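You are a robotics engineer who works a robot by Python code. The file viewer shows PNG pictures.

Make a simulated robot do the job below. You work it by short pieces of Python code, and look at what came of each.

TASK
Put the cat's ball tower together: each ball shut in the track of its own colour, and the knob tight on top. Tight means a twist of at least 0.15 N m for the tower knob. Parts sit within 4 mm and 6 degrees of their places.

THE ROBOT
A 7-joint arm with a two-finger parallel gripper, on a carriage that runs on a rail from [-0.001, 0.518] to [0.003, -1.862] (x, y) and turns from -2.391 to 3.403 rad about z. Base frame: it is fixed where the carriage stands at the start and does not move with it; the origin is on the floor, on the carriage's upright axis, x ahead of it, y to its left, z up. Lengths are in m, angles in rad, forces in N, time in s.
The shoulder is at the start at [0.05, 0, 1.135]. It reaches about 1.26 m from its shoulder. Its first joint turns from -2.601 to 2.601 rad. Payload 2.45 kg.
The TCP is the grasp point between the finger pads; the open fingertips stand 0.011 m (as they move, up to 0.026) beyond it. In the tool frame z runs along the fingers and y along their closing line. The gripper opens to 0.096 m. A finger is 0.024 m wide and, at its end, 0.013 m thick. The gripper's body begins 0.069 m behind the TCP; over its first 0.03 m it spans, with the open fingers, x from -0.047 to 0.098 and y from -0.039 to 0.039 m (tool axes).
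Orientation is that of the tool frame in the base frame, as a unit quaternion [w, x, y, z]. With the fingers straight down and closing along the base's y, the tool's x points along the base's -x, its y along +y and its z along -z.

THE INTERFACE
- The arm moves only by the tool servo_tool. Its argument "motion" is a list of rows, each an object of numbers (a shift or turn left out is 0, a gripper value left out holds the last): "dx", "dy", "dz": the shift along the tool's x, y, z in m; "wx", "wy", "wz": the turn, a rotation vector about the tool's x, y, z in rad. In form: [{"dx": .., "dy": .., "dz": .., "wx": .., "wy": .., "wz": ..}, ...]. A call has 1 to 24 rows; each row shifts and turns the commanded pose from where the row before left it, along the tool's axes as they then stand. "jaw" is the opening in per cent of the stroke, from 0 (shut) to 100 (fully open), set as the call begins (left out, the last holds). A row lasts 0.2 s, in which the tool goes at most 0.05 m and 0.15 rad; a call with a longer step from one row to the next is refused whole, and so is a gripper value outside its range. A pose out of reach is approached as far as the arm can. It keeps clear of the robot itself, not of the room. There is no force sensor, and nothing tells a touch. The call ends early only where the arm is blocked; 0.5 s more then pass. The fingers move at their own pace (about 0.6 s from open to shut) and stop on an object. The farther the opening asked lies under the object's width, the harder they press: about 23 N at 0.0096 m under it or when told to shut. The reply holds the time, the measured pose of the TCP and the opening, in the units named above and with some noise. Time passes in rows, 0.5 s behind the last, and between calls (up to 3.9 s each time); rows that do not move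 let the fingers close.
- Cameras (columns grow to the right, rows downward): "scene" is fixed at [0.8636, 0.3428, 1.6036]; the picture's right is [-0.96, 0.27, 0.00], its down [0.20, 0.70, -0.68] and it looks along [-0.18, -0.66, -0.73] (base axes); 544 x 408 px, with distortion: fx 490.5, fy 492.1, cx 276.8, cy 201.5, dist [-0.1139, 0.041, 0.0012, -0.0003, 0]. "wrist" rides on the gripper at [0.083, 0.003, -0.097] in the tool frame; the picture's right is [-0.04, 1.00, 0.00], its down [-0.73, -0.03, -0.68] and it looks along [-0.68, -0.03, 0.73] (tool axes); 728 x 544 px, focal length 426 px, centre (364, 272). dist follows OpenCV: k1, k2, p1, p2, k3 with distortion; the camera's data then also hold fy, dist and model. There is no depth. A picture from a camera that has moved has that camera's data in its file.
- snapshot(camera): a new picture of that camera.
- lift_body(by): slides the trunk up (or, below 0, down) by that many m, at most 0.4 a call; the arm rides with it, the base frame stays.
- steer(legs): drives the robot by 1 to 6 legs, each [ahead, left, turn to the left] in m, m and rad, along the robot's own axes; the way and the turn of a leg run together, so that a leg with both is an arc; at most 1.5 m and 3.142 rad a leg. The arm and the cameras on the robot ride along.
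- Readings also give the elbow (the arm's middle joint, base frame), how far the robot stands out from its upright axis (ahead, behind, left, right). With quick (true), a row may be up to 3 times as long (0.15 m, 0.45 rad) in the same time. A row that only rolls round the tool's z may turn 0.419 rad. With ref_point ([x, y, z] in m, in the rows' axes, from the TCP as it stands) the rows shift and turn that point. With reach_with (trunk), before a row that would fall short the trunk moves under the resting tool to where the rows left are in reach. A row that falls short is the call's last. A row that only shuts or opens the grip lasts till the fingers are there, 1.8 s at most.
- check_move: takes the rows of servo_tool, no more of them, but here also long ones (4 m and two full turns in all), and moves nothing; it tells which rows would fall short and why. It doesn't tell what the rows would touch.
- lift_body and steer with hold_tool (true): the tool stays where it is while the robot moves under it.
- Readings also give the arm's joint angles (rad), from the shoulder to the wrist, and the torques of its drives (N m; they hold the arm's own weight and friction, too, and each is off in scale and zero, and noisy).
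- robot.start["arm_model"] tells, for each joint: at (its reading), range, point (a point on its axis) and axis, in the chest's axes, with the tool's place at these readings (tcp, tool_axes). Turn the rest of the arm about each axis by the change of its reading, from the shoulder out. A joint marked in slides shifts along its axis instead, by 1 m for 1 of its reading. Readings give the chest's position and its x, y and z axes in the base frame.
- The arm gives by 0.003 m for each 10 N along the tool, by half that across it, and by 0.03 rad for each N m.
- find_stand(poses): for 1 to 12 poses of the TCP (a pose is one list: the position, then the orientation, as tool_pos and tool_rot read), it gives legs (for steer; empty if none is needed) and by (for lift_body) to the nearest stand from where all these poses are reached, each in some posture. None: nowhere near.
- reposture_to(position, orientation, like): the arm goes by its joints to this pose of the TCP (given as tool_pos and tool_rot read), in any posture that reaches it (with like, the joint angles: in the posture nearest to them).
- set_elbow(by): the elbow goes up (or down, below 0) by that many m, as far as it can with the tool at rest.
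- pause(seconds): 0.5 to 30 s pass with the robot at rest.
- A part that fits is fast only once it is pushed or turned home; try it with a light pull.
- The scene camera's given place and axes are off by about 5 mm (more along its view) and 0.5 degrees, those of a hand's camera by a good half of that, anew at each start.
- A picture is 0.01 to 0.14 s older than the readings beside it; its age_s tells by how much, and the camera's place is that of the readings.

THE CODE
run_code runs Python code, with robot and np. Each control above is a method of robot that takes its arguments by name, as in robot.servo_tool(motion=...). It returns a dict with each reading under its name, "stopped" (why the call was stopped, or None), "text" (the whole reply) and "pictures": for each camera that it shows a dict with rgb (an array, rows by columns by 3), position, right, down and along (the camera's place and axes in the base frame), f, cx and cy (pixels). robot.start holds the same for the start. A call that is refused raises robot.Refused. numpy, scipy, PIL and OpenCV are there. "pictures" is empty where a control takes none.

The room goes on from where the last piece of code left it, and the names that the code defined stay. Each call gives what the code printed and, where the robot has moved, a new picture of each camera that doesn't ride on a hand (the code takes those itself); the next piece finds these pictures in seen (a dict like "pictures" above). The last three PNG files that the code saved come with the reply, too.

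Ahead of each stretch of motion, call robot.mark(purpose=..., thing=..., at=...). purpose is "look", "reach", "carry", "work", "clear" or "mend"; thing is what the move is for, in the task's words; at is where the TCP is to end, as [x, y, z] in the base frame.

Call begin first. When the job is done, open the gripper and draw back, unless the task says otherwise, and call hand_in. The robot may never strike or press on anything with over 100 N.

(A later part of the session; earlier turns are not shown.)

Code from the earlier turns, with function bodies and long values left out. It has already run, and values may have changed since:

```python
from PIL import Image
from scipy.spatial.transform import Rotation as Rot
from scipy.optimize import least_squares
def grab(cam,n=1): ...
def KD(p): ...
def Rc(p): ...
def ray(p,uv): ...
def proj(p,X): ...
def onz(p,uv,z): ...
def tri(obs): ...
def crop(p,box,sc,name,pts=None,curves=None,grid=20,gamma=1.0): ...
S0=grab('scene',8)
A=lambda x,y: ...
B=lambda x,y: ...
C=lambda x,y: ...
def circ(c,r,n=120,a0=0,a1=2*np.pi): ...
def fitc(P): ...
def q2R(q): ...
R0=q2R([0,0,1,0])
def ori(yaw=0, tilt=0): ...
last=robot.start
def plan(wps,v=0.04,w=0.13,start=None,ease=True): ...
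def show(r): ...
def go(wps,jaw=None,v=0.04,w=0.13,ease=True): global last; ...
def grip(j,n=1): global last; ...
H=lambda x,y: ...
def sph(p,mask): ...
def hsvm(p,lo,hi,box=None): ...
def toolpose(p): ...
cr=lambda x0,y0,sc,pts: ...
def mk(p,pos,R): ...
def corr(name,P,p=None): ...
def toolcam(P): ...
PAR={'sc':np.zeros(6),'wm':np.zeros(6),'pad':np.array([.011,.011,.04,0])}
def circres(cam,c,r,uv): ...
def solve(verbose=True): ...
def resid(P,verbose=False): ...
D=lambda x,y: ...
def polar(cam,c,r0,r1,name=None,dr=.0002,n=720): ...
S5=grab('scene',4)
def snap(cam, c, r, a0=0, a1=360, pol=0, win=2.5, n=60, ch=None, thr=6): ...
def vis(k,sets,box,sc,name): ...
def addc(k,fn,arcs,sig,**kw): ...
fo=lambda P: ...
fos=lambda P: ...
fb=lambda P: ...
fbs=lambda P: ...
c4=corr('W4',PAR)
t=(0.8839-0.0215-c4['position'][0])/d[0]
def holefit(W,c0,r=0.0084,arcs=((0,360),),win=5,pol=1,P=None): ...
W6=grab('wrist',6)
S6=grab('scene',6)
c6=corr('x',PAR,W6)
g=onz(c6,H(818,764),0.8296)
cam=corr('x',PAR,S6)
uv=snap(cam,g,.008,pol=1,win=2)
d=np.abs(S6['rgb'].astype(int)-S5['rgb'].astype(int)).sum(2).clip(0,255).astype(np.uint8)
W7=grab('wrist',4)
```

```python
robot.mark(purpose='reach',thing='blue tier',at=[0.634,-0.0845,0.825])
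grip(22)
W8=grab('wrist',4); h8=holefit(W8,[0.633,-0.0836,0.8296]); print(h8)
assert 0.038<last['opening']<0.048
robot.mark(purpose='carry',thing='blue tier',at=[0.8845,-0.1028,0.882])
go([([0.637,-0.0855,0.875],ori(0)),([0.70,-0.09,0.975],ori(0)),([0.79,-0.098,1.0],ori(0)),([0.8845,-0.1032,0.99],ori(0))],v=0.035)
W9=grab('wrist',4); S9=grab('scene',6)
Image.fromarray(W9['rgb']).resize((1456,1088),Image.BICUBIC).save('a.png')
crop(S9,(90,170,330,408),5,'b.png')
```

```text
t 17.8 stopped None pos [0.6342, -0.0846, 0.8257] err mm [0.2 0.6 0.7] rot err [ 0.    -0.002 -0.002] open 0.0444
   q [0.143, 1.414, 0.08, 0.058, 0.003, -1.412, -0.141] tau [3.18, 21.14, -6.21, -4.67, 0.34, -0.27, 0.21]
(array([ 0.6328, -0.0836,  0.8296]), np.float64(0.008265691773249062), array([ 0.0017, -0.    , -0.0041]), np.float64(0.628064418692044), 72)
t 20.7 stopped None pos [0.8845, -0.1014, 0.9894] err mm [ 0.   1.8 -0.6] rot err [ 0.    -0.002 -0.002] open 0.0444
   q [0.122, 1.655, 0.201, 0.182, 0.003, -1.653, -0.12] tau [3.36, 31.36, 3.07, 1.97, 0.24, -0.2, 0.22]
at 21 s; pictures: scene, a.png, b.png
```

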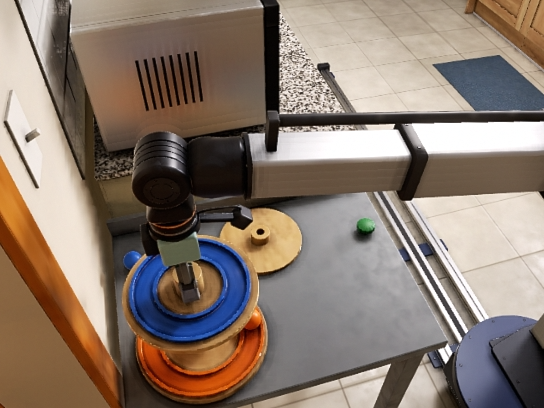

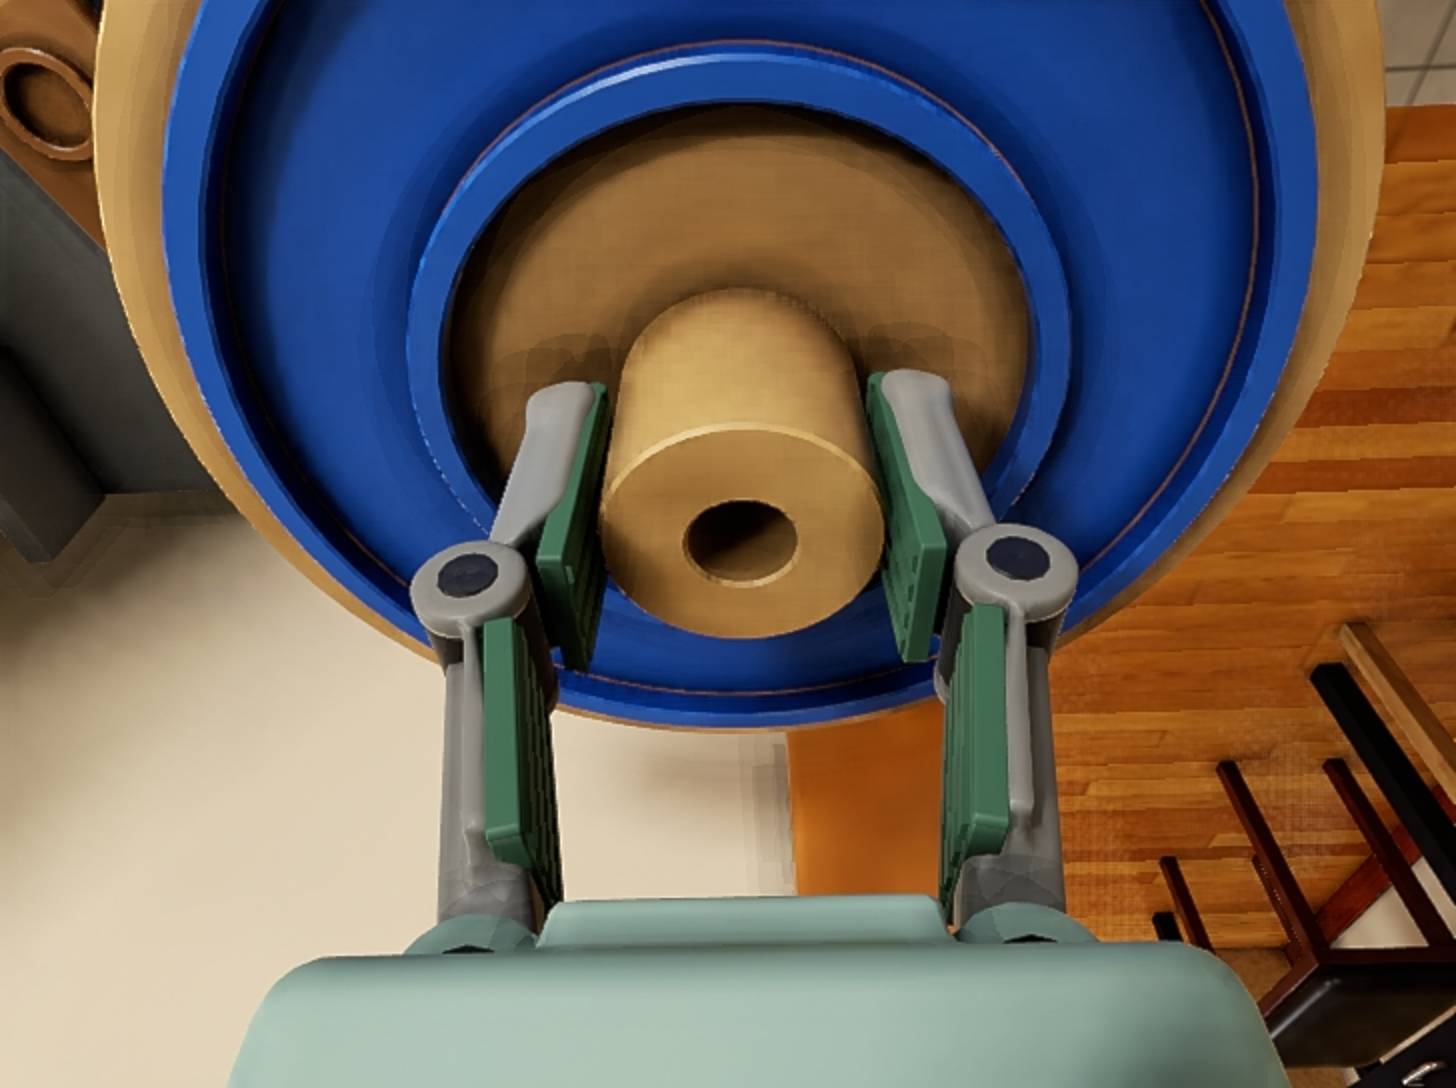

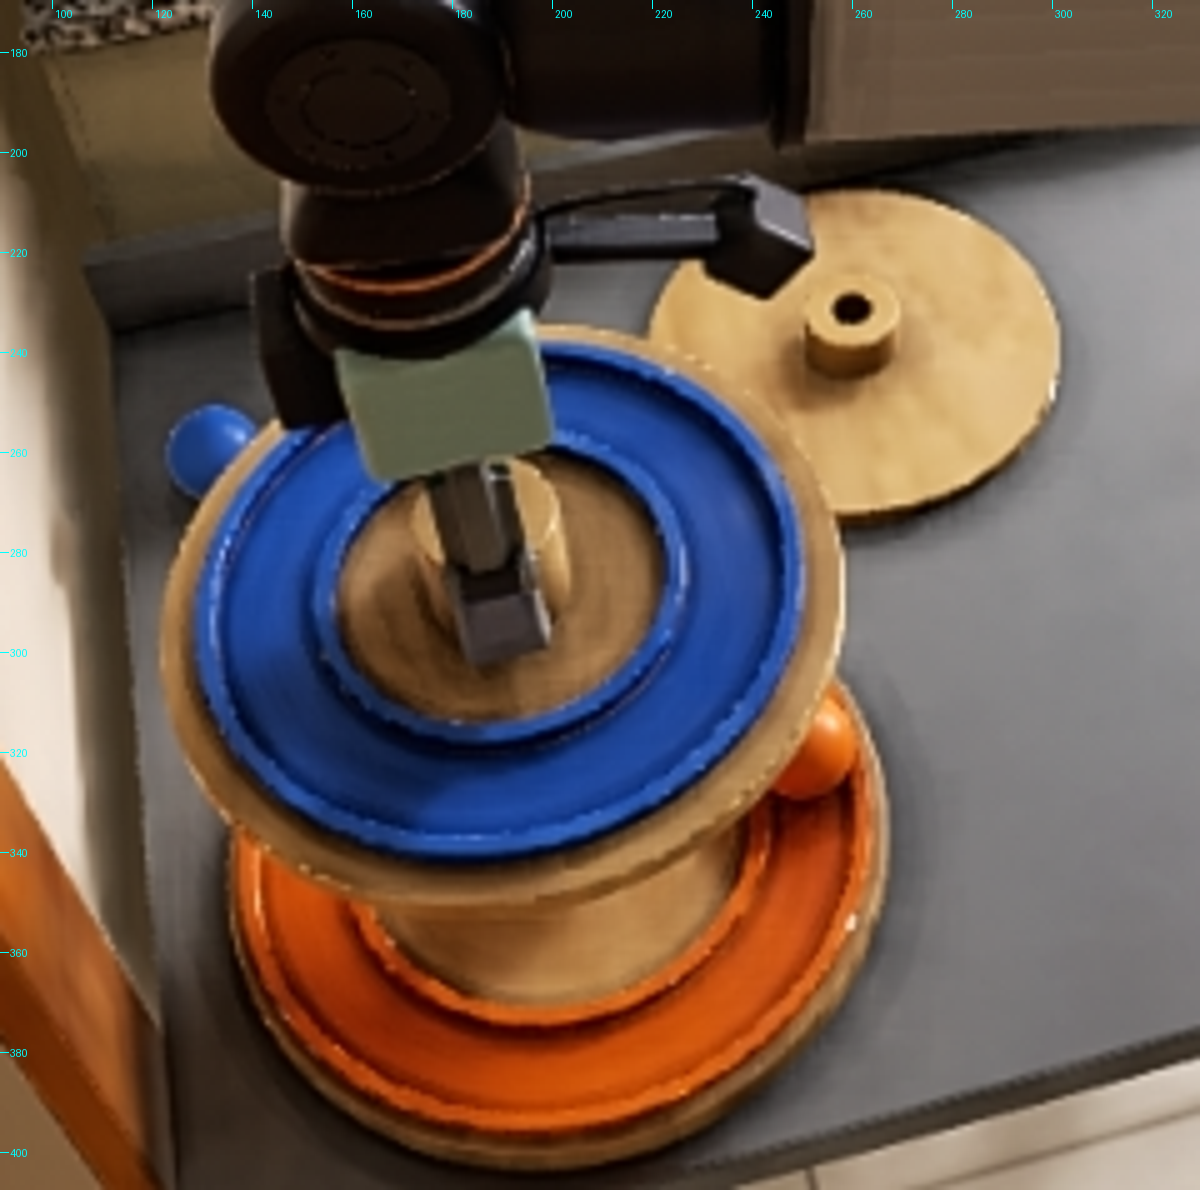

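```python
def ringfit(S,c0,r,arcs,fixr=False,**kw):
    cam=corr('x',PAR,S); c=np.array(c0,float)
    for i in range(3):
        uv=[snap(cam,c,r,a,b,n=max(5,int((b-a)/4)),**kw) for a,b in arcs]; uv=np.vstack([u for u in uv if len(u)])
        s=least_squares(lambda x:np.r_[circres(cam,np.r_[x[:2],c[2]],x[2],uv),(x[2]-r)*(1e5 if fixr else 0)],np.r_[c[:2],r],x_scale=.001,loss='soft_l1',f_scale=.3); c[:2]=s.x[:2]; r=s.x[2]
    return c,round(r,4),round(np.std(s.fun),2),len(uv)
print('base S9',ringfit(S9,[.8839,-.1028,.8019],.1081,[(10,160)],fixr=True,pol=1,win=1.5,ch=(.5,.5,0)),'S0',ringfit(S0,[.8839,-.1028,.8019],.1081,[(10,160)],fixr=True,pol=1,win=1.5,ch=(.5,.5,0)))
print('tier S0',ringfit(S0,[.576,-.0979,.7949],.0954,[(0,360)],pol=1,ch=(1,0,-1)))
print('tier S6',ringfit(S6,[.634,-.0845,.7949],.0954,[(-90,180)],pol=1,ch=(1,0,-1)))
print('tier S9',ringfit(S9,[.8835,-.1018,.9586],.0954,[(-45,255)],pol=1,ch=(1,0,-1)))
t9,R9=toolpose(W9); print('tool from cam',t9,(Rot.from_matrix(R9)*R0.inv()).as_rotvec(), 'W8',toolpose(W8)[0])
print(holefit(W9,t9+R9@h8[2]))
print(holefit(W9,t9+R9@h8[2],r=.0218,arcs=((-50,50),),pol=-1,win=3))
```

```text
base S9 (array([ 0.8842, -0.1028,  0.8019]), np.float64(0.1081), np.float64(0.22), 37) S0 (array([ 0.8842, -0.1027,  0.8019]), np.float64(0.1081), np.float64(0.21), 37)
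tier S0 (array([ 0.5766, -0.0974,  0.7949]), np.float64(0.0957), np.float64(0.11), 90)
tier S6 (array([ 0.635 , -0.0846,  0.7949]), np.float64(0.0956), np.float64(0.18), 67)
tier S9 (array([ 0.8829, -0.1032,  0.9586]), np.float64(0.0955), np.float64(0.19), 75)
tool from cam [ 0.8847 -0.1021  0.9889] [ 0.0034 -0.0017 -0.0038] W8 [ 0.6345 -0.0836  0.8255]
(array([ 0.8831, -0.1022,  0.9931]), np.float64(0.008277315811217432), array([ 0.0017, -0.0001, -0.0041]), np.float64(0.6790724571037029), 72)
(array([ 0.8829, -0.1021,  0.9931]), np.float64(0.021925951891912217), array([ 0.0019, -0.    , -0.0041]), np.float64(0.39877783663824545), 18)
at 21 s; pictures: none, as the robot has not moved
```

```python
go([([0.8855,-0.1035,0.979],ori(0)),([0.8855,-0.1035,0.953],ori(0))],v=0.007)
W10=grab('wrist',3); S10=grab('scene',4)
t,R=toolpose(W10); print(t,holefit(W10,t+R@h8[2]))
print('tier',ringfit(S10,[.884,-.103,.7949+t[2]-.8255],.0954,[(-45,255)],pol=1,ch=(1,0,-1)))
print('base',ringfit(S10,[.8839,-.1028,.8019],.1081,[(30,150)],fixr=True,pol=1,win=1.5,ch=(.5,.5,0)))
Image.fromarray(W10['rgb']).save('a.png')
```

```text
t 22.4 stopped None pos [0.885, -0.1022, 0.9522] err mm [-0.5  1.3 -0.8] rot err [ 0.    -0.002 -0.002] open 0.0444
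   q [0.122, 1.611, 0.201, 0.182, 0.003, -1.609, -0.12] tau [2.9, 30.56, 1.48, 0.09, 0.29, -0.13, 0.06]
[ 0.8865 -0.1033  0.9531] (array([ 0.885 , -0.1033,  0.9572]), np.float64(0.00824110425815517), array([ 0.0016, -0.    , -0.0041]), np.float64(0.5911580769722838), 72)
tier (array([ 0.8842, -0.1036,  0.9225]), np.float64(0.0955), np.float64(0.19), 75)
base (array([ 0.8842, -0.1027,  0.8019]), np.float64(0.1081), np.float64(0.19), 30)
at 22 s; pictures: scene, a.png
```

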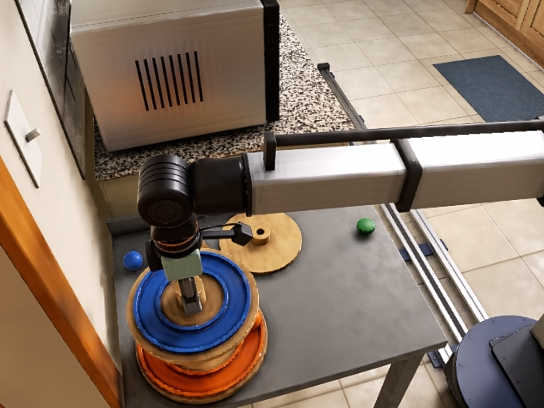

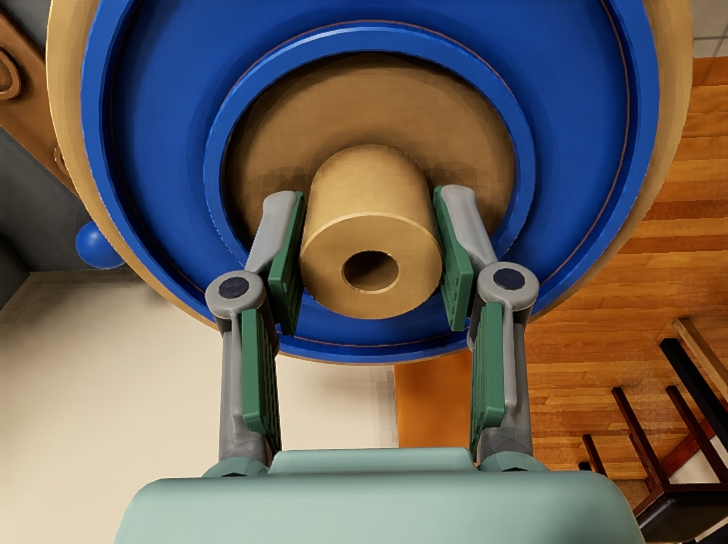

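```python
go([([0.8853,-0.1033,0.895],ori(0)),([0.8853,-0.1033,0.8805],ori(0))],v=0.012)
W11=grab('wrist',4); S11=grab('scene',4)
t,R=toolpose(W11); print(t,holefit(W11,t+R@h8[2],r=.0219,arcs=((130,230),),pol=0,win=3))
print('tier',ringfit(S11,[.884,-.103,.7949+t[2]-.8255],.0954,[(-45,235)],pol=1,ch=(1,0,-1)))
Image.fromarray(W11['rgb']).resize((1456,1088),Image.BICUBIC).save('a.png')
crop(S11,(90,200,330,408),5,'b.png')
```

```text
t 24.2 stopped None pos [0.8861, -0.1018, 0.8829] err mm [0.8 1.5 2.4] rot err [ 0.    -0.004 -0.002] open 0.0444
   q [0.122, 1.527, 0.201, 0.182, 0.003, -1.525, -0.12] tau [2.22, 26.72, -2.17, -1.02, 0.18, -0.16, 0.17]
[ 0.8862 -0.1014  0.8836] (array([ 0.8865, -0.1004,  0.8877]), np.float64(0.022612469923894516), array([-0.0003,  0.001 , -0.0041]), np.float64(0.5785465205892862), 15)
tier (array([ 0.8845, -0.1025,  0.853 ]), np.float64(0.0955), np.float64(0.14), 70)
at 24 s; pictures: scene, a.png, b.png
```

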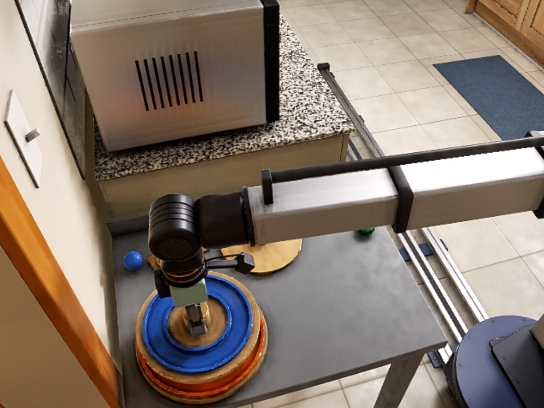

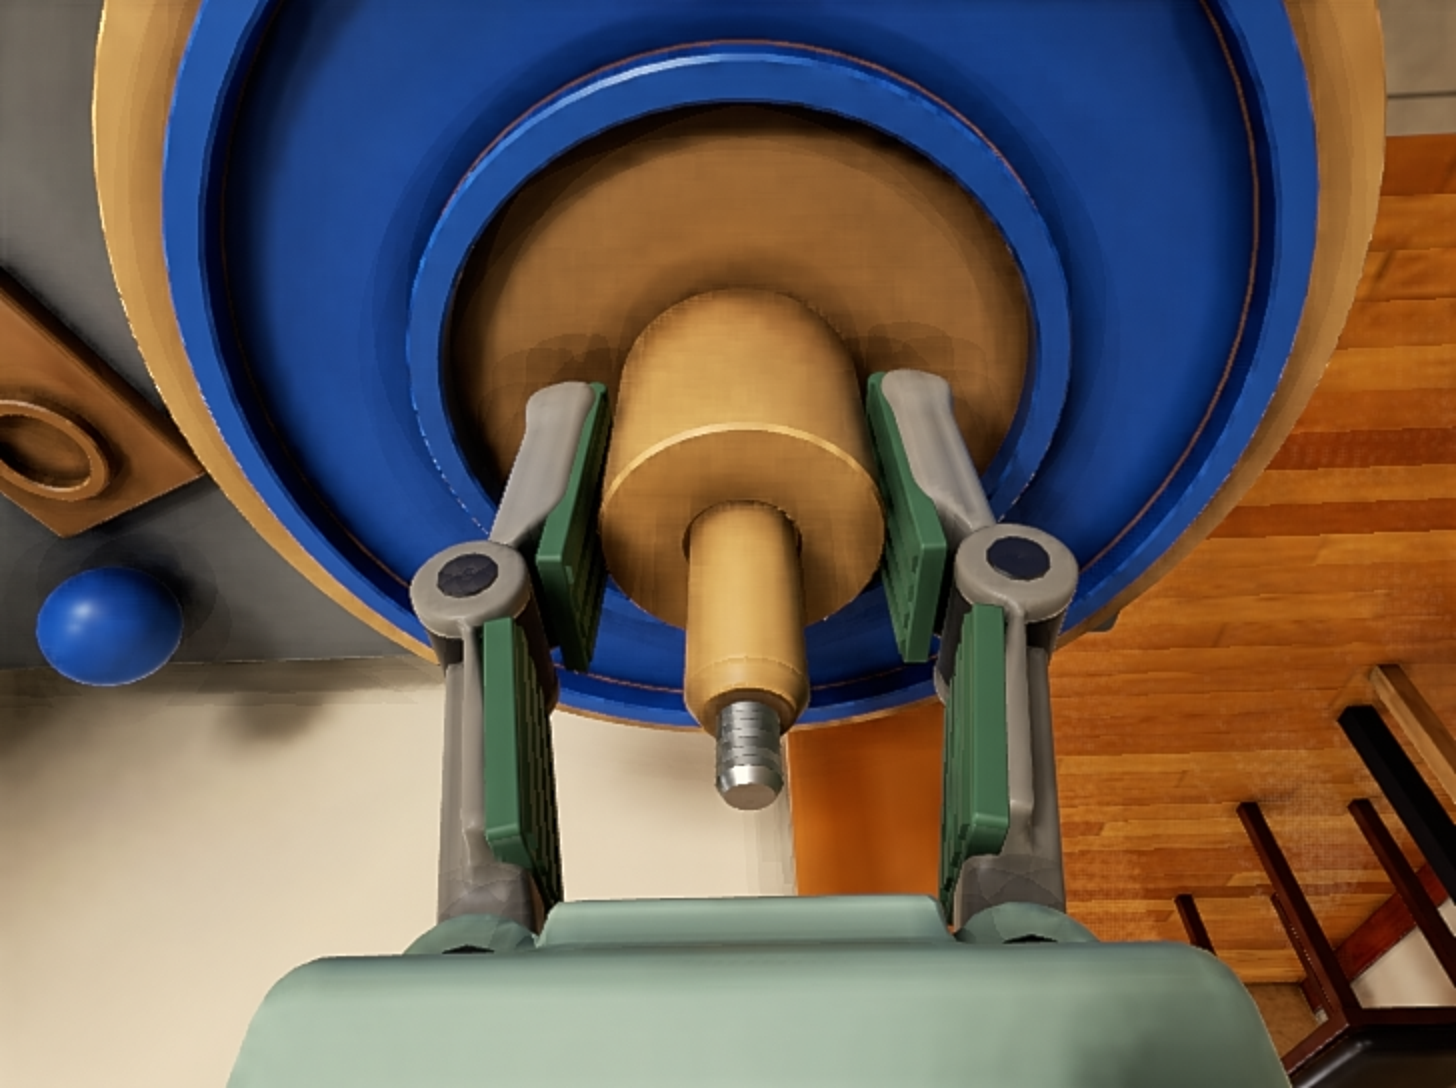

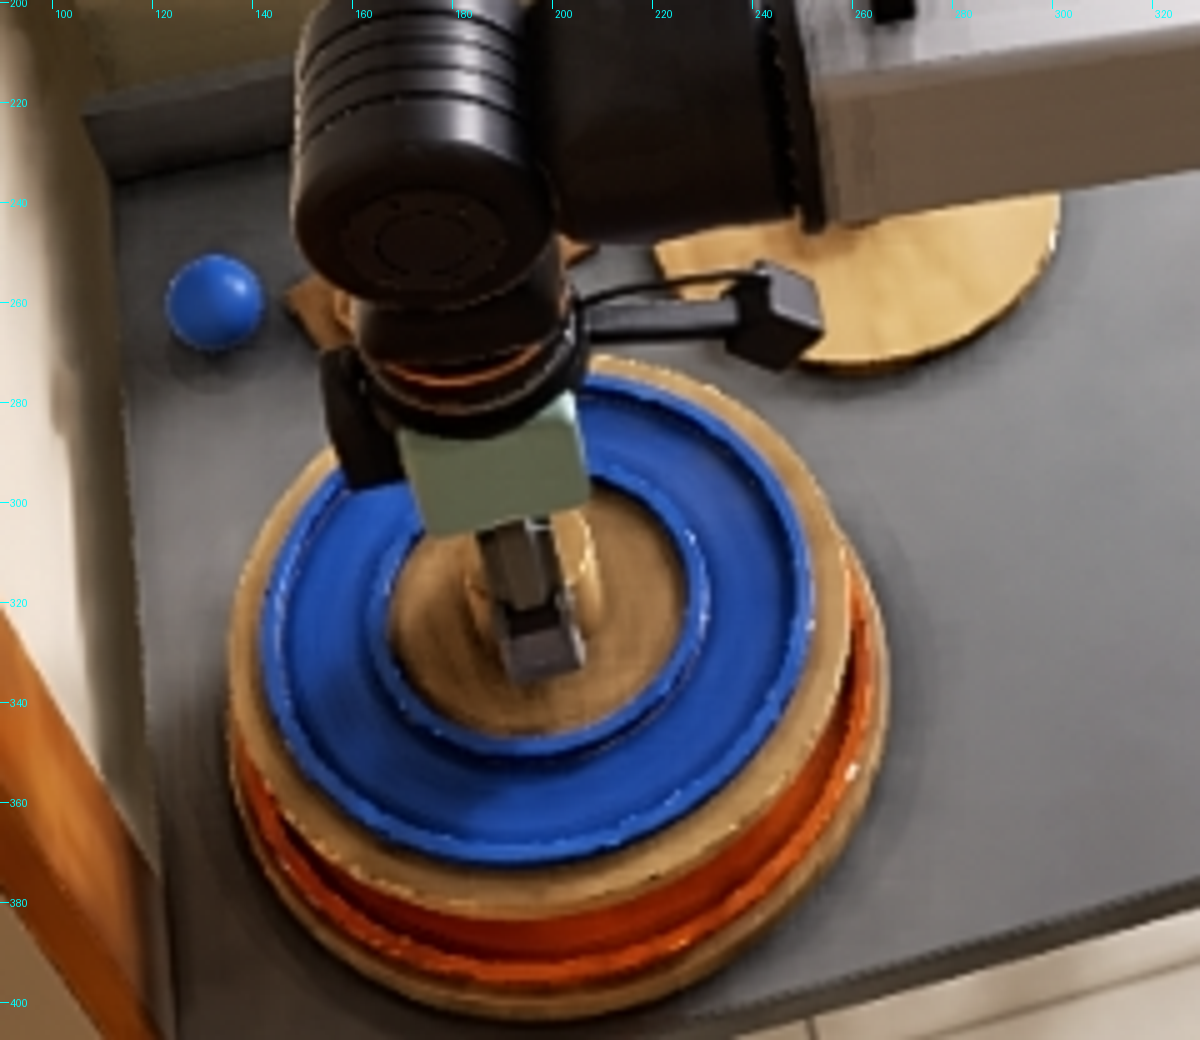

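```python
def onx(p,uv,x):
    d=ray(p,uv); return p['position']+d*(x-p['position'][0])/d[0]
cS=corr('S',PAR)
print('switch',onx(cS,(82/3,415/3),1.037),onx(cS,(115/3,395/3),1.022),onx(cS,(35/3,272/3),1.037),onx(cS,(115/3,560/3),1.037))
c11=corr('x',PAR,W11)
ax,a=sph(c11,hsvm(W11,(100,120,40),(130,255,255),(10,275,100,350))); print('blue ball',c11['position']+ax*(0.7975-c11['position'][2])/ax[2])
print('tip',onx(c11,H(748,795),.8842),'post top',onx(c11,H(747,718),.8842))
Rb=ori(0,-18); zb=Rb.apply([0,0,1]); print(zb)
ball=np.array([0.991,-0.3063,0.7975]); gb=ball-0.0155*zb; print(gb)
wps=[([0.8853,-0.1033,0.955],ori(0)),([0.897,-0.15,0.975],ori(0,-4)),([0.94,-0.27,0.935],ori(0,-14)),(gb-0.07*zb,Rb)]
rows,end=plan(wps,v=0.035); print(len(rows),robot.check_move(motion=rows)['text'])
```

```text
switch [ 1.037  -0.1775  1.2322] [ 1.022  -0.1796  1.2374] [ 1.037  -0.1971  1.289 ] [ 1.037  -0.1384  1.1862]
blue ball [ 0.9924 -0.3045  0.7975]
tip [ 0.8842 -0.1015  0.9303] post top [ 0.8842 -0.1014  0.9198]
[ 0.309   0.     -0.9511]
[ 0.9862 -0.3063  0.8122]
11 every row is in reach
at 24 s; pictures: scene
```

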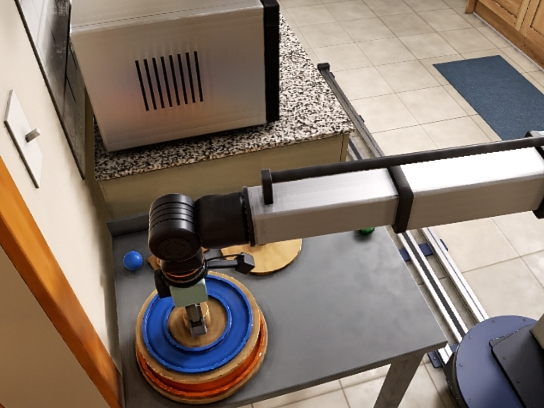

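```python
robot.mark(purpose='clear',thing='blue tier',at=[0.8853,-0.1033,0.955])
grip(64)
robot.mark(purpose='reach',thing='blue ball',at=gb.round(4).tolist())
go(wps,v=0.035)
W12=grab('wrist',4); S12=grab('scene',4)
Image.fromarray(W12['rgb']).resize((1456,1088),Image.BICUBIC).save('a.png')
crop(S12,(60,100,330,408),4,'b.png')
c=corr('x',PAR,W12); ax,a=sph(c,hsvm(W12,(100,120,30),(130,255,255),(280,60,450,260))); print('blue ball',c['position']+ax*(0.7975-c['position'][2])/ax[2],c['position']+ax*.0187/np.sin(a))
```

```text
t 24.9 stopped None pos [0.8856, -0.102, 0.8807] err mm [0.3 1.3 0.2] rot err [ 0.    -0.004 -0.002] open 0.0617
   q [0.122, 1.525, 0.201, 0.182, 0.003, -1.522, -0.12] tau [2.32, 29.44, -2.27, -2.21, 0.35, -0.12, 0.16]
t 27.7 stopped None pos [0.9654, -0.3059, 0.8783] err mm [ 0.821   0.4    -0.5153] rot err [0.0053 0.001  0.0049] open 0.0617
   q [0.347, 1.513, 0.23, 0.213, 0.117, -1.223, -0.374] tau [2.36, 31.71, -2.57, -2.73, 0.37, 0.26, 0.21]
blue ball [ 0.9916 -0.3063  0.7975] [ 0.9921 -0.3063  0.797 ]
at 28 s; pictures: scene, a.png, b.png
```

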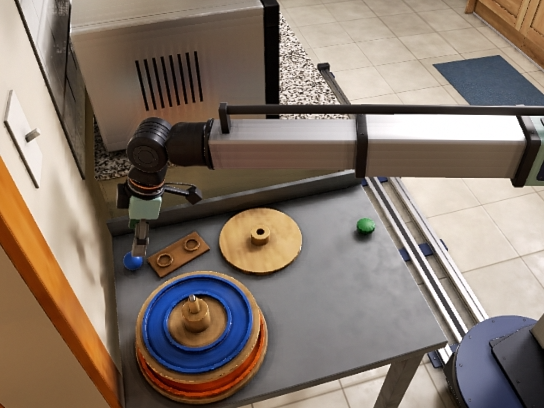

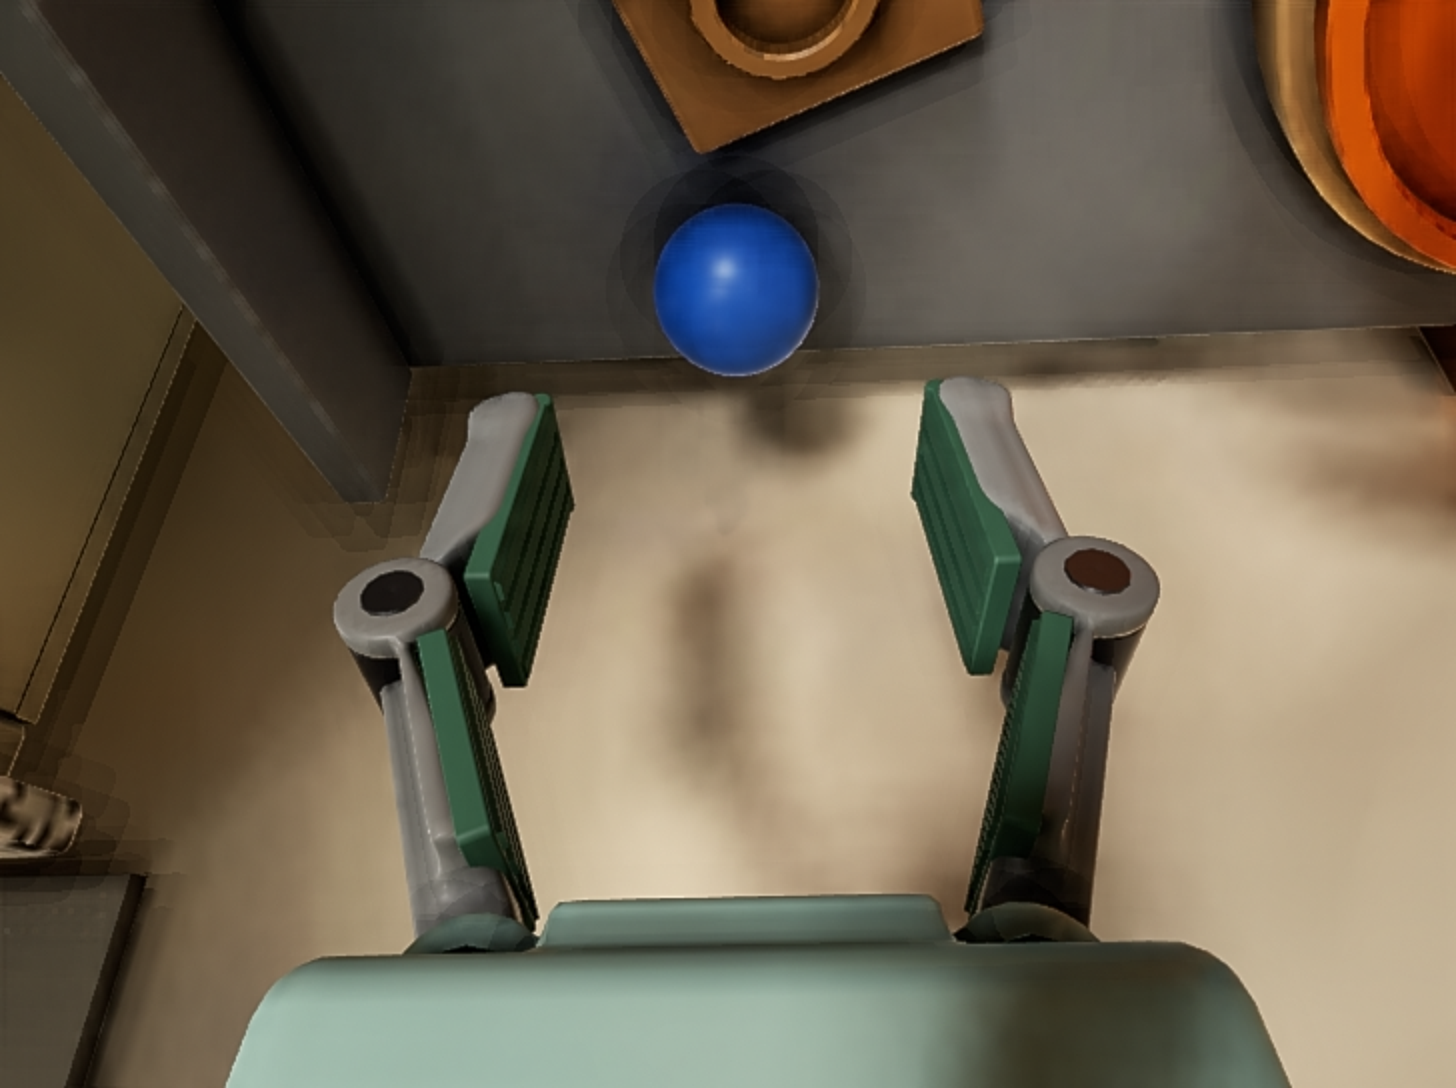

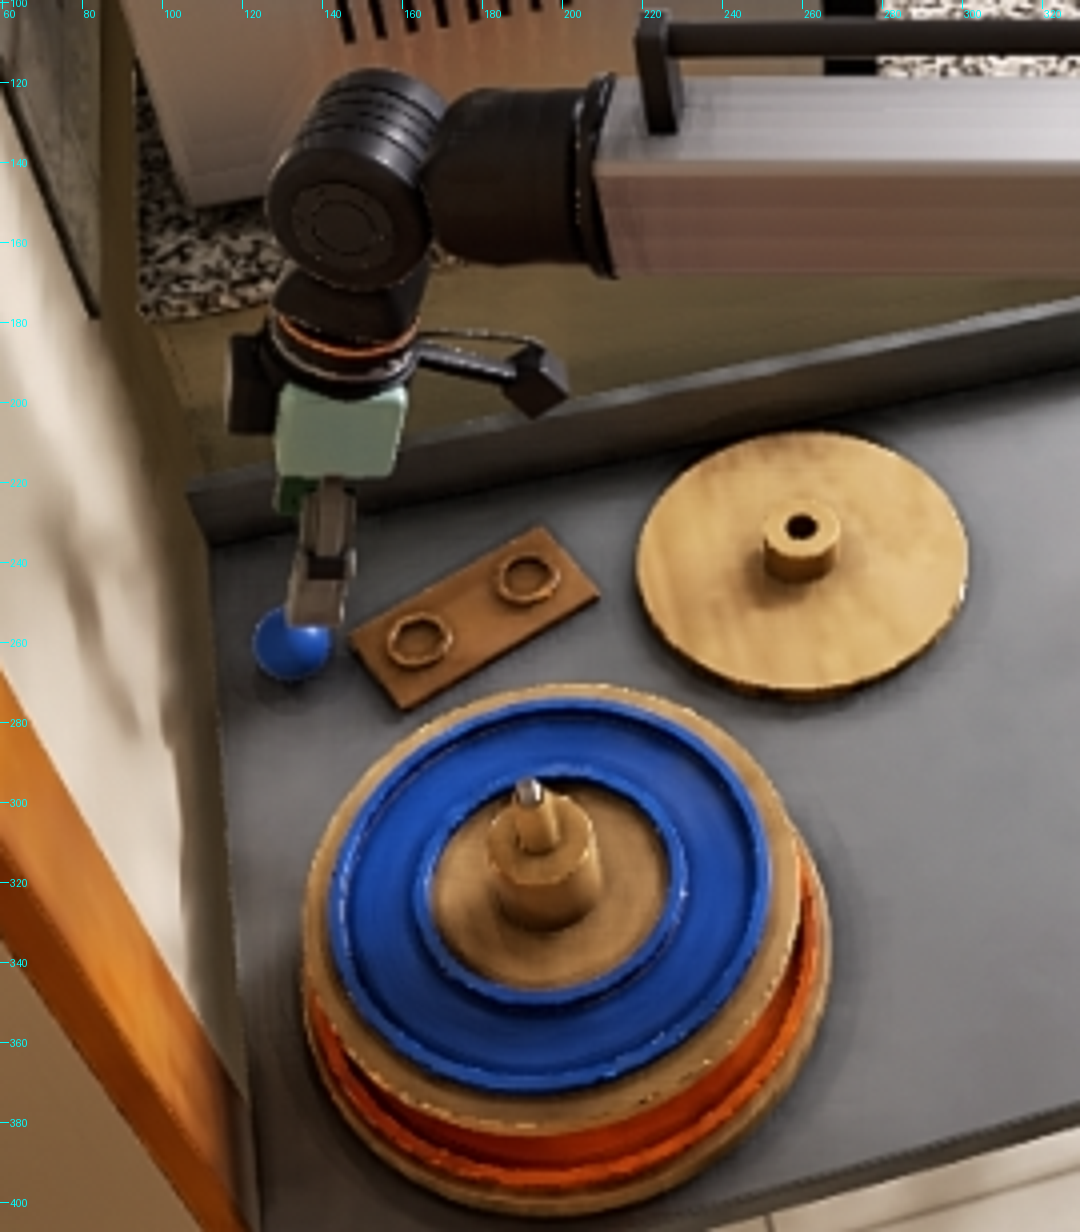

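```python
for z in (.850,.852,.854): print(z,ringfit(S12,[.884,-.103,z],.0954,[(0,360)],pol=1,ch=(1,0,-1)))
gb=np.array([0.9915,-0.3063,0.7975])-0.0150*zb+np.array([0,0,0.0008])
go([(gb-0.025*zb,Rb),(gb,Rb)],jaw=60,v=0.025)
W13=grab('wrist',2); c=corr('x',PAR,W13); ax,a=sph(c,hsvm(W13,(100,120,20),(130,255,255),(280,140,460,320)))
X=c['position']+ax*.0187/np.sin(a); t,R=toolpose(W13); bt=R.T@(X-t); print(X,bt)
if abs(bt[0])<.005 and abs(bt[1])<.007: grip(28)
W13=grab('wrist',3)
Image.fromarray(W13['rgb']).save('a.png')
```

```text
0.85 (array([ 0.8846, -0.1042,  0.85  ]), np.float64(0.096), np.float64(0.16), 90)
0.852 (array([ 0.8846, -0.103 ,  0.852 ]), np.float64(0.0957), np.float64(0.16), 90)
0.854 (array([ 0.8845, -0.1018,  0.854 ]), np.float64(0.0955), np.float64(0.16), 90)
t 28.9 stopped None pos [0.9875, -0.3052, 0.8126] err mm [0.6353 1.1    0.0342] rot err [0.0053 0.001  0.0049] open 0.0577
   q [0.339, 1.445, 0.244, 0.227, 0.117, -1.154, -0.372] tau [1.43, 31.41, -6.12, -3.73, 0.41, 0.27, 0.14]
[ 0.992  -0.3061  0.7965] [ 0.0006 -0.0006  0.0167]
t 29.7 stopped None pos [0.9871, -0.305, 0.8127] err mm [0.2353 1.3    0.1342] rot err [0.0053 0.001  0.0049] open 0.0375
   q [0.339, 1.445, 0.244, 0.227, 0.117, -1.154, -0.372] tau [2.49, 32.04, -4.57, -3.22, 0.44, 0.16, 0.25]
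at 30 s; pictures: scene, a.png
```

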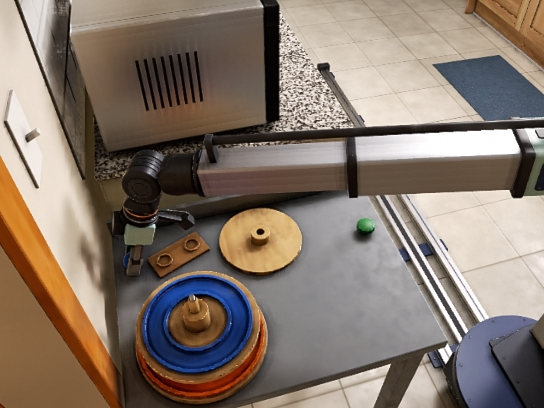

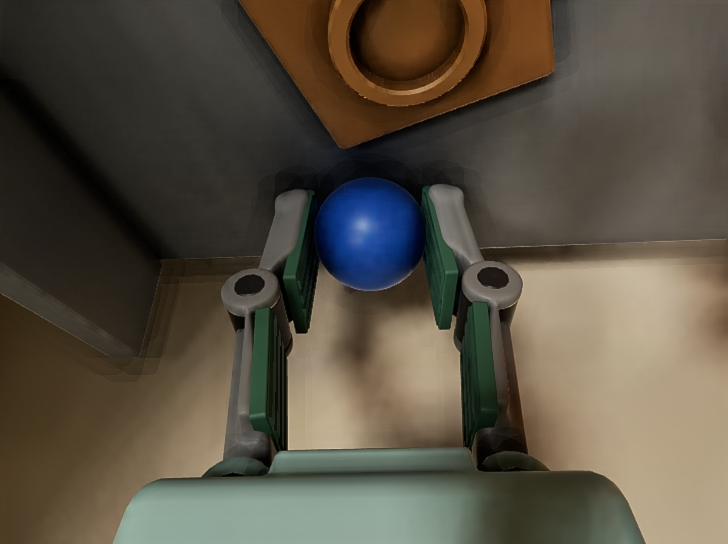

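```python
robot.mark(purpose='carry',thing='blue ball',at=[0.8103,-0.103,0.881])
go([([0.968,-0.303,0.868],ori(0,-16)),([0.87,-0.25,0.925],ori(0,-8)),([0.815,-0.155,0.928],ori(0,-2)),([0.810,-0.1035,0.905],ori(0))],v=0.035)
W14=grab('wrist',4); S14=grab('scene',3)
Image.fromarray(W14['rgb']).resize((1456,1088),Image.BICUBIC).save('a.png')
print('tier S',ringfit(S14,[.884,-.103,.852],.0957,[(-70,130)],fixr=True,pol=1,ch=(1,0,-1)))
print('tier W',ringfit(W14,[.884,-.103,.852],.0895,[(110,250)],fixr=True,pol=1,win=5))
```

```text
t 32.7 stopped None pos [0.81, -0.1026, 0.9049] err mm [ 0.   0.9 -0.1] rot err [ 0.004 -0.002  0.   ] open 0.0375
   q [0.136, 1.552, 0.161, 0.147, 0.005, -1.552, -0.136] tau [1.82, 26.16, -1.19, -1.33, 0.34, -0.08, 0.2]
tier S (array([ 0.8845, -0.103 ,  0.852 ]), np.float64(0.0957), np.float64(0.16), 50)
tier W (array([ 0.8846, -0.101 ,  0.852 ]), np.float64(0.0895), np.float64(0.66), 35)
at 33 s; pictures: scene, a.png
```

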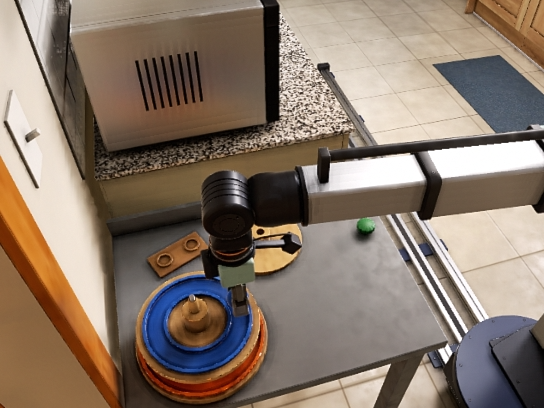

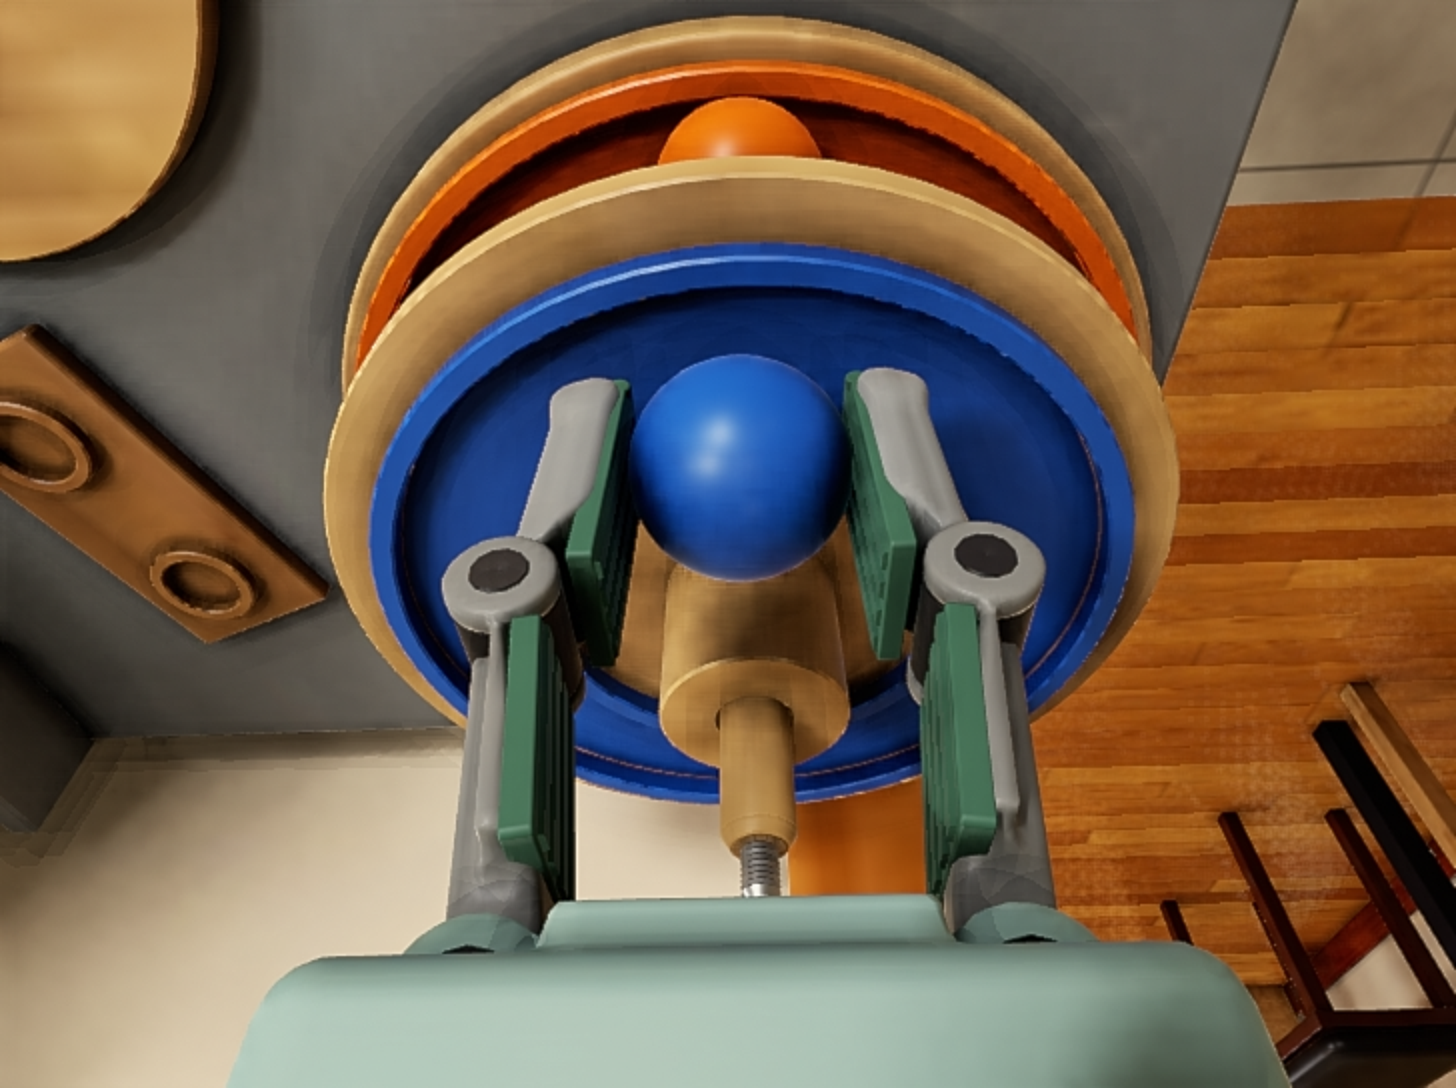

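```python
go([([0.8102,-0.1035,0.8805],ori(0))],v=0.012)
robot.mark(purpose='clear',thing='blue ball',at=[0.809,-0.1035,0.915])
grip(56)
W15=grab('wrist',2); Image.fromarray(W15['rgb']).save('b.png')
robot.mark(purpose='reach',thing='top lid',at=[0.7233,-0.2989,0.815])
go([([0.809,-0.1035,0.918],ori(0)),([0.765,-0.20,0.928],ori(0)),([0.7233,-0.2985,0.875],ori(0))],jaw=66,v=0.035)
W16=grab('wrist',4); S16=grab('scene',3)
Image.fromarray(W16['rgb']).resize((1456,1088),Image.BICUBIC).save('a.png')
try: print(holefit(W16,[0.7233,-0.2989,0.8106]))
except Exception as e: print('no hole')
```

```text
t 33.8 stopped None pos [0.8101, -0.1036, 0.8811] err mm [-0.1 -0.1  0.6] rot err [ 0.004 -0.002  0.   ] open 0.0375
   q [0.136, 1.522, 0.162, 0.147, 0.005, -1.52, -0.136] tau [2.3, 26.33, -1.82, -1.29, 0.39, -0.12, 0.19]
t 34.3 stopped None pos [0.8101, -0.1036, 0.881] err mm [-0.1 -0.1  0.5] rot err [ 0.004 -0.002  0.   ] open 0.0541
   q [0.136, 1.522, 0.162, 0.147, 0.005, -1.52, -0.136] tau [2.99, 25.9, -1.48, -1.44, 0.26, -0.14, 0.22]
t 36.9 stopped None pos [0.7229, -0.2984, 0.8744] err mm [-0.4  0.1 -0.6] rot err [0.    0.002 0.   ] open 0.0628
   q [0.415, 1.511, 0.147, 0.131, 0.0, -1.51, -0.417] tau [2.08, 25.45, -2.4, -1.75, 0.2, -0.13, 0.23]
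(array([ 0.7238, -0.2987,  0.8106]), np.float64(0.008400763404746872), array([ 0.0009, -0.0006,  0.065 ]), np.float64(0.3677165773189134), 72)
at 37 s; pictures: scene, b.png, a.png
```

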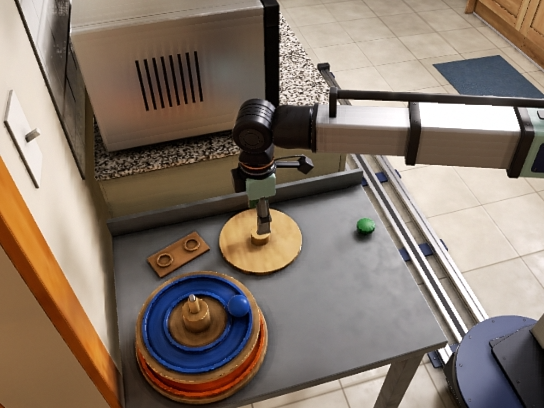

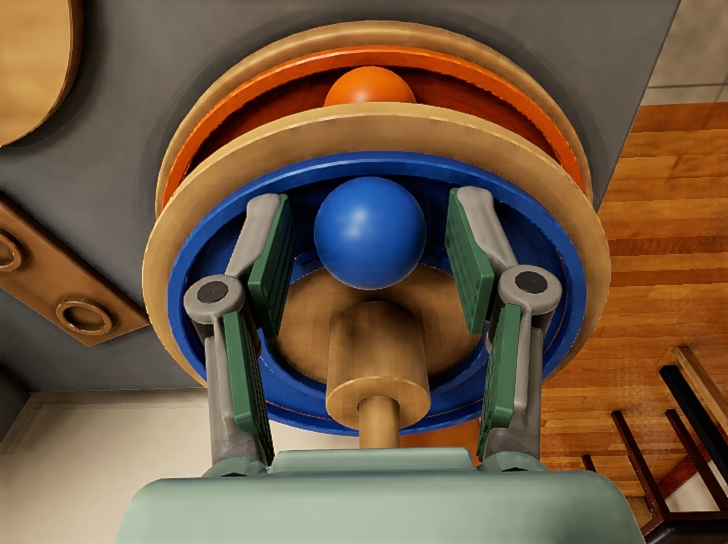

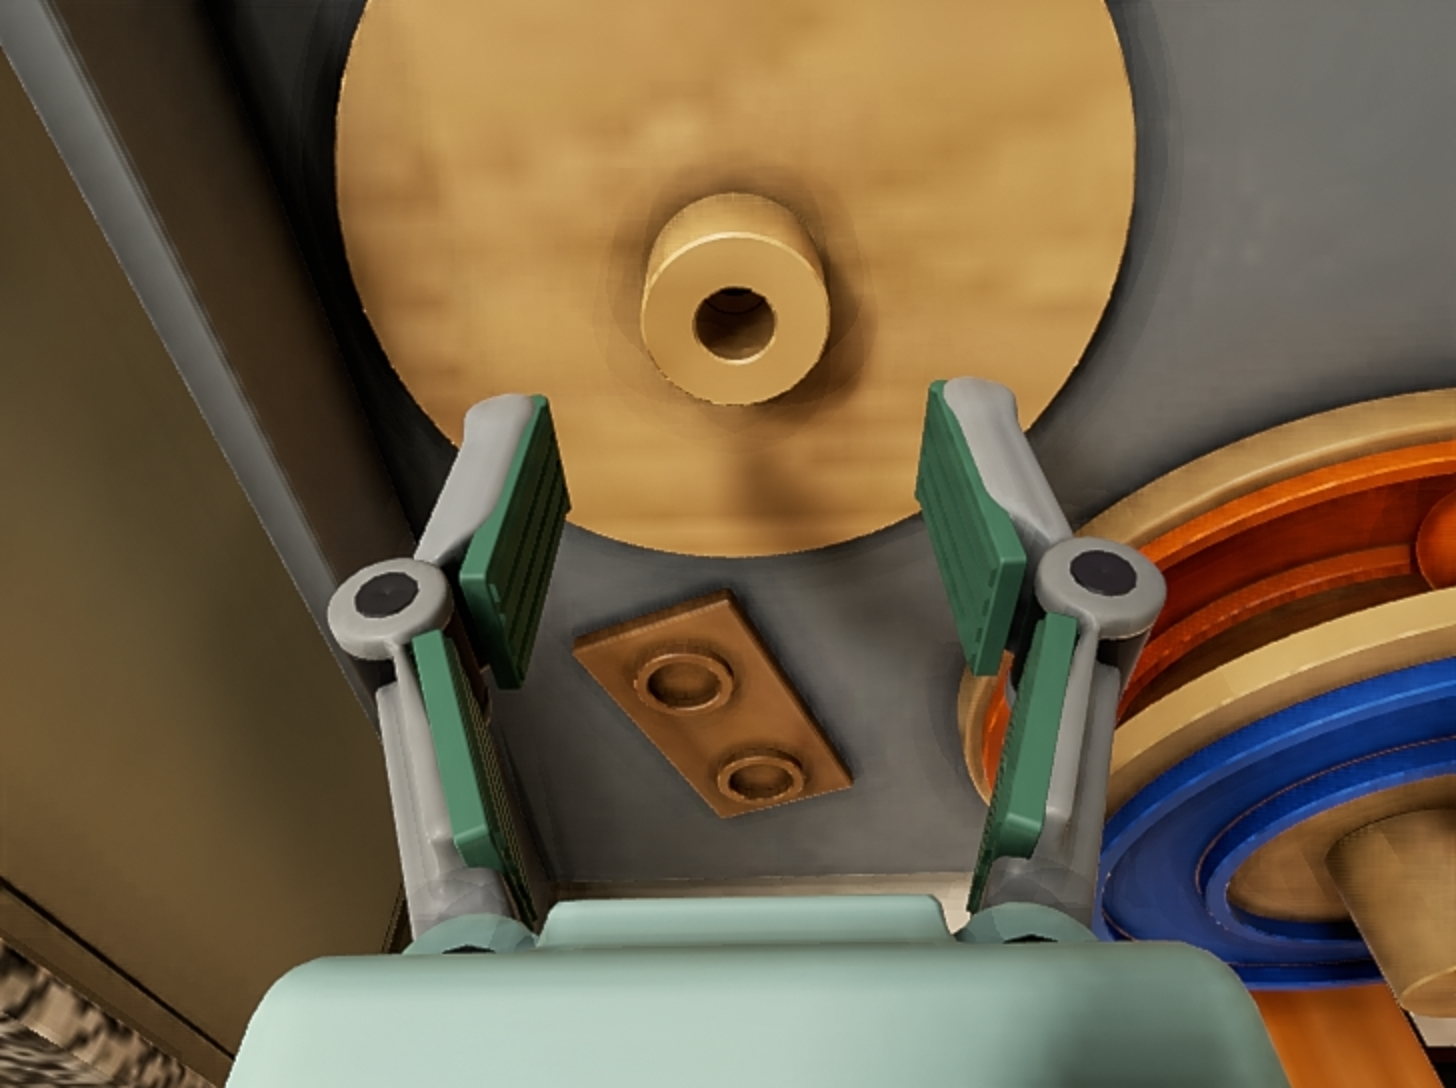

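```python
c=corr('x',PAR,W16); foot=onx(c,H(735,193),.7238-.020); print('hub foot',foot,'top',onx(c,H(735,233),.7238-.020))
zg=max(0.8155,foot[2]+0.0275)
go([([0.7235,-0.299,0.84],ori(0)),([0.7235,-0.299,zg],ori(0))],jaw=60,v=0.022)
W17=grab('wrist',3); h=holefit(W17,[0.7236,-0.2989,0.8106]); print(h)
if abs(h[2][0])<.004 and abs(h[2][1])<.004 and h[4]>50: grip(20)
W18=grab('wrist',4); hl=holefit(W18,[0.7236,-0.2989,0.8106]); print(hl,toolpose(W18)[0]); zl=last['tool_pos'][2]
Image.fromarray(W18['rgb']).resize((1456,1088),Image.BICUBIC).save('a.png')
```

```text
hub foot [ 0.7038 -0.2977  0.7907] top [ 0.7038 -0.2979  0.8116]
t 38.1 stopped None pos [0.7246, -0.2992, 0.8175] err mm [ 1.1    -0.2    -0.6952] rot err [0.    0.002 0.   ] open 0.0581
   q [0.417, 1.435, 0.148, 0.134, 0.0, -1.433, -0.417] tau [2.35, 24.77, -5.47, -4.21, 0.32, -0.01, 0.18]
(array([ 0.7217, -0.297 ,  0.8106]), np.float64(0.008319437479756294), array([ 0.0016, -0.0002,  0.0075]), np.float64(0.4090894255635459), 72)
t 38.9 stopped None pos [0.7246, -0.2994, 0.8174] err mm [ 1.1    -0.4    -0.7952] rot err [0.    0.002 0.   ] open 0.04
   q [0.415, 1.435, 0.148, 0.134, 0.0, -1.433, -0.417] tau [1.59, 25.87, -5.2, -4.53, 0.47, -0.24, 0.14]
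(array([ 0.7216, -0.2971,  0.8106]), np.float64(0.008342017713229788), array([ 0.0016, -0.0001,  0.0074]), np.float64(0.5390926168445653), 72) [ 0.7233 -0.297   0.818 ]
at 39 s; pictures: scene, a.png
```

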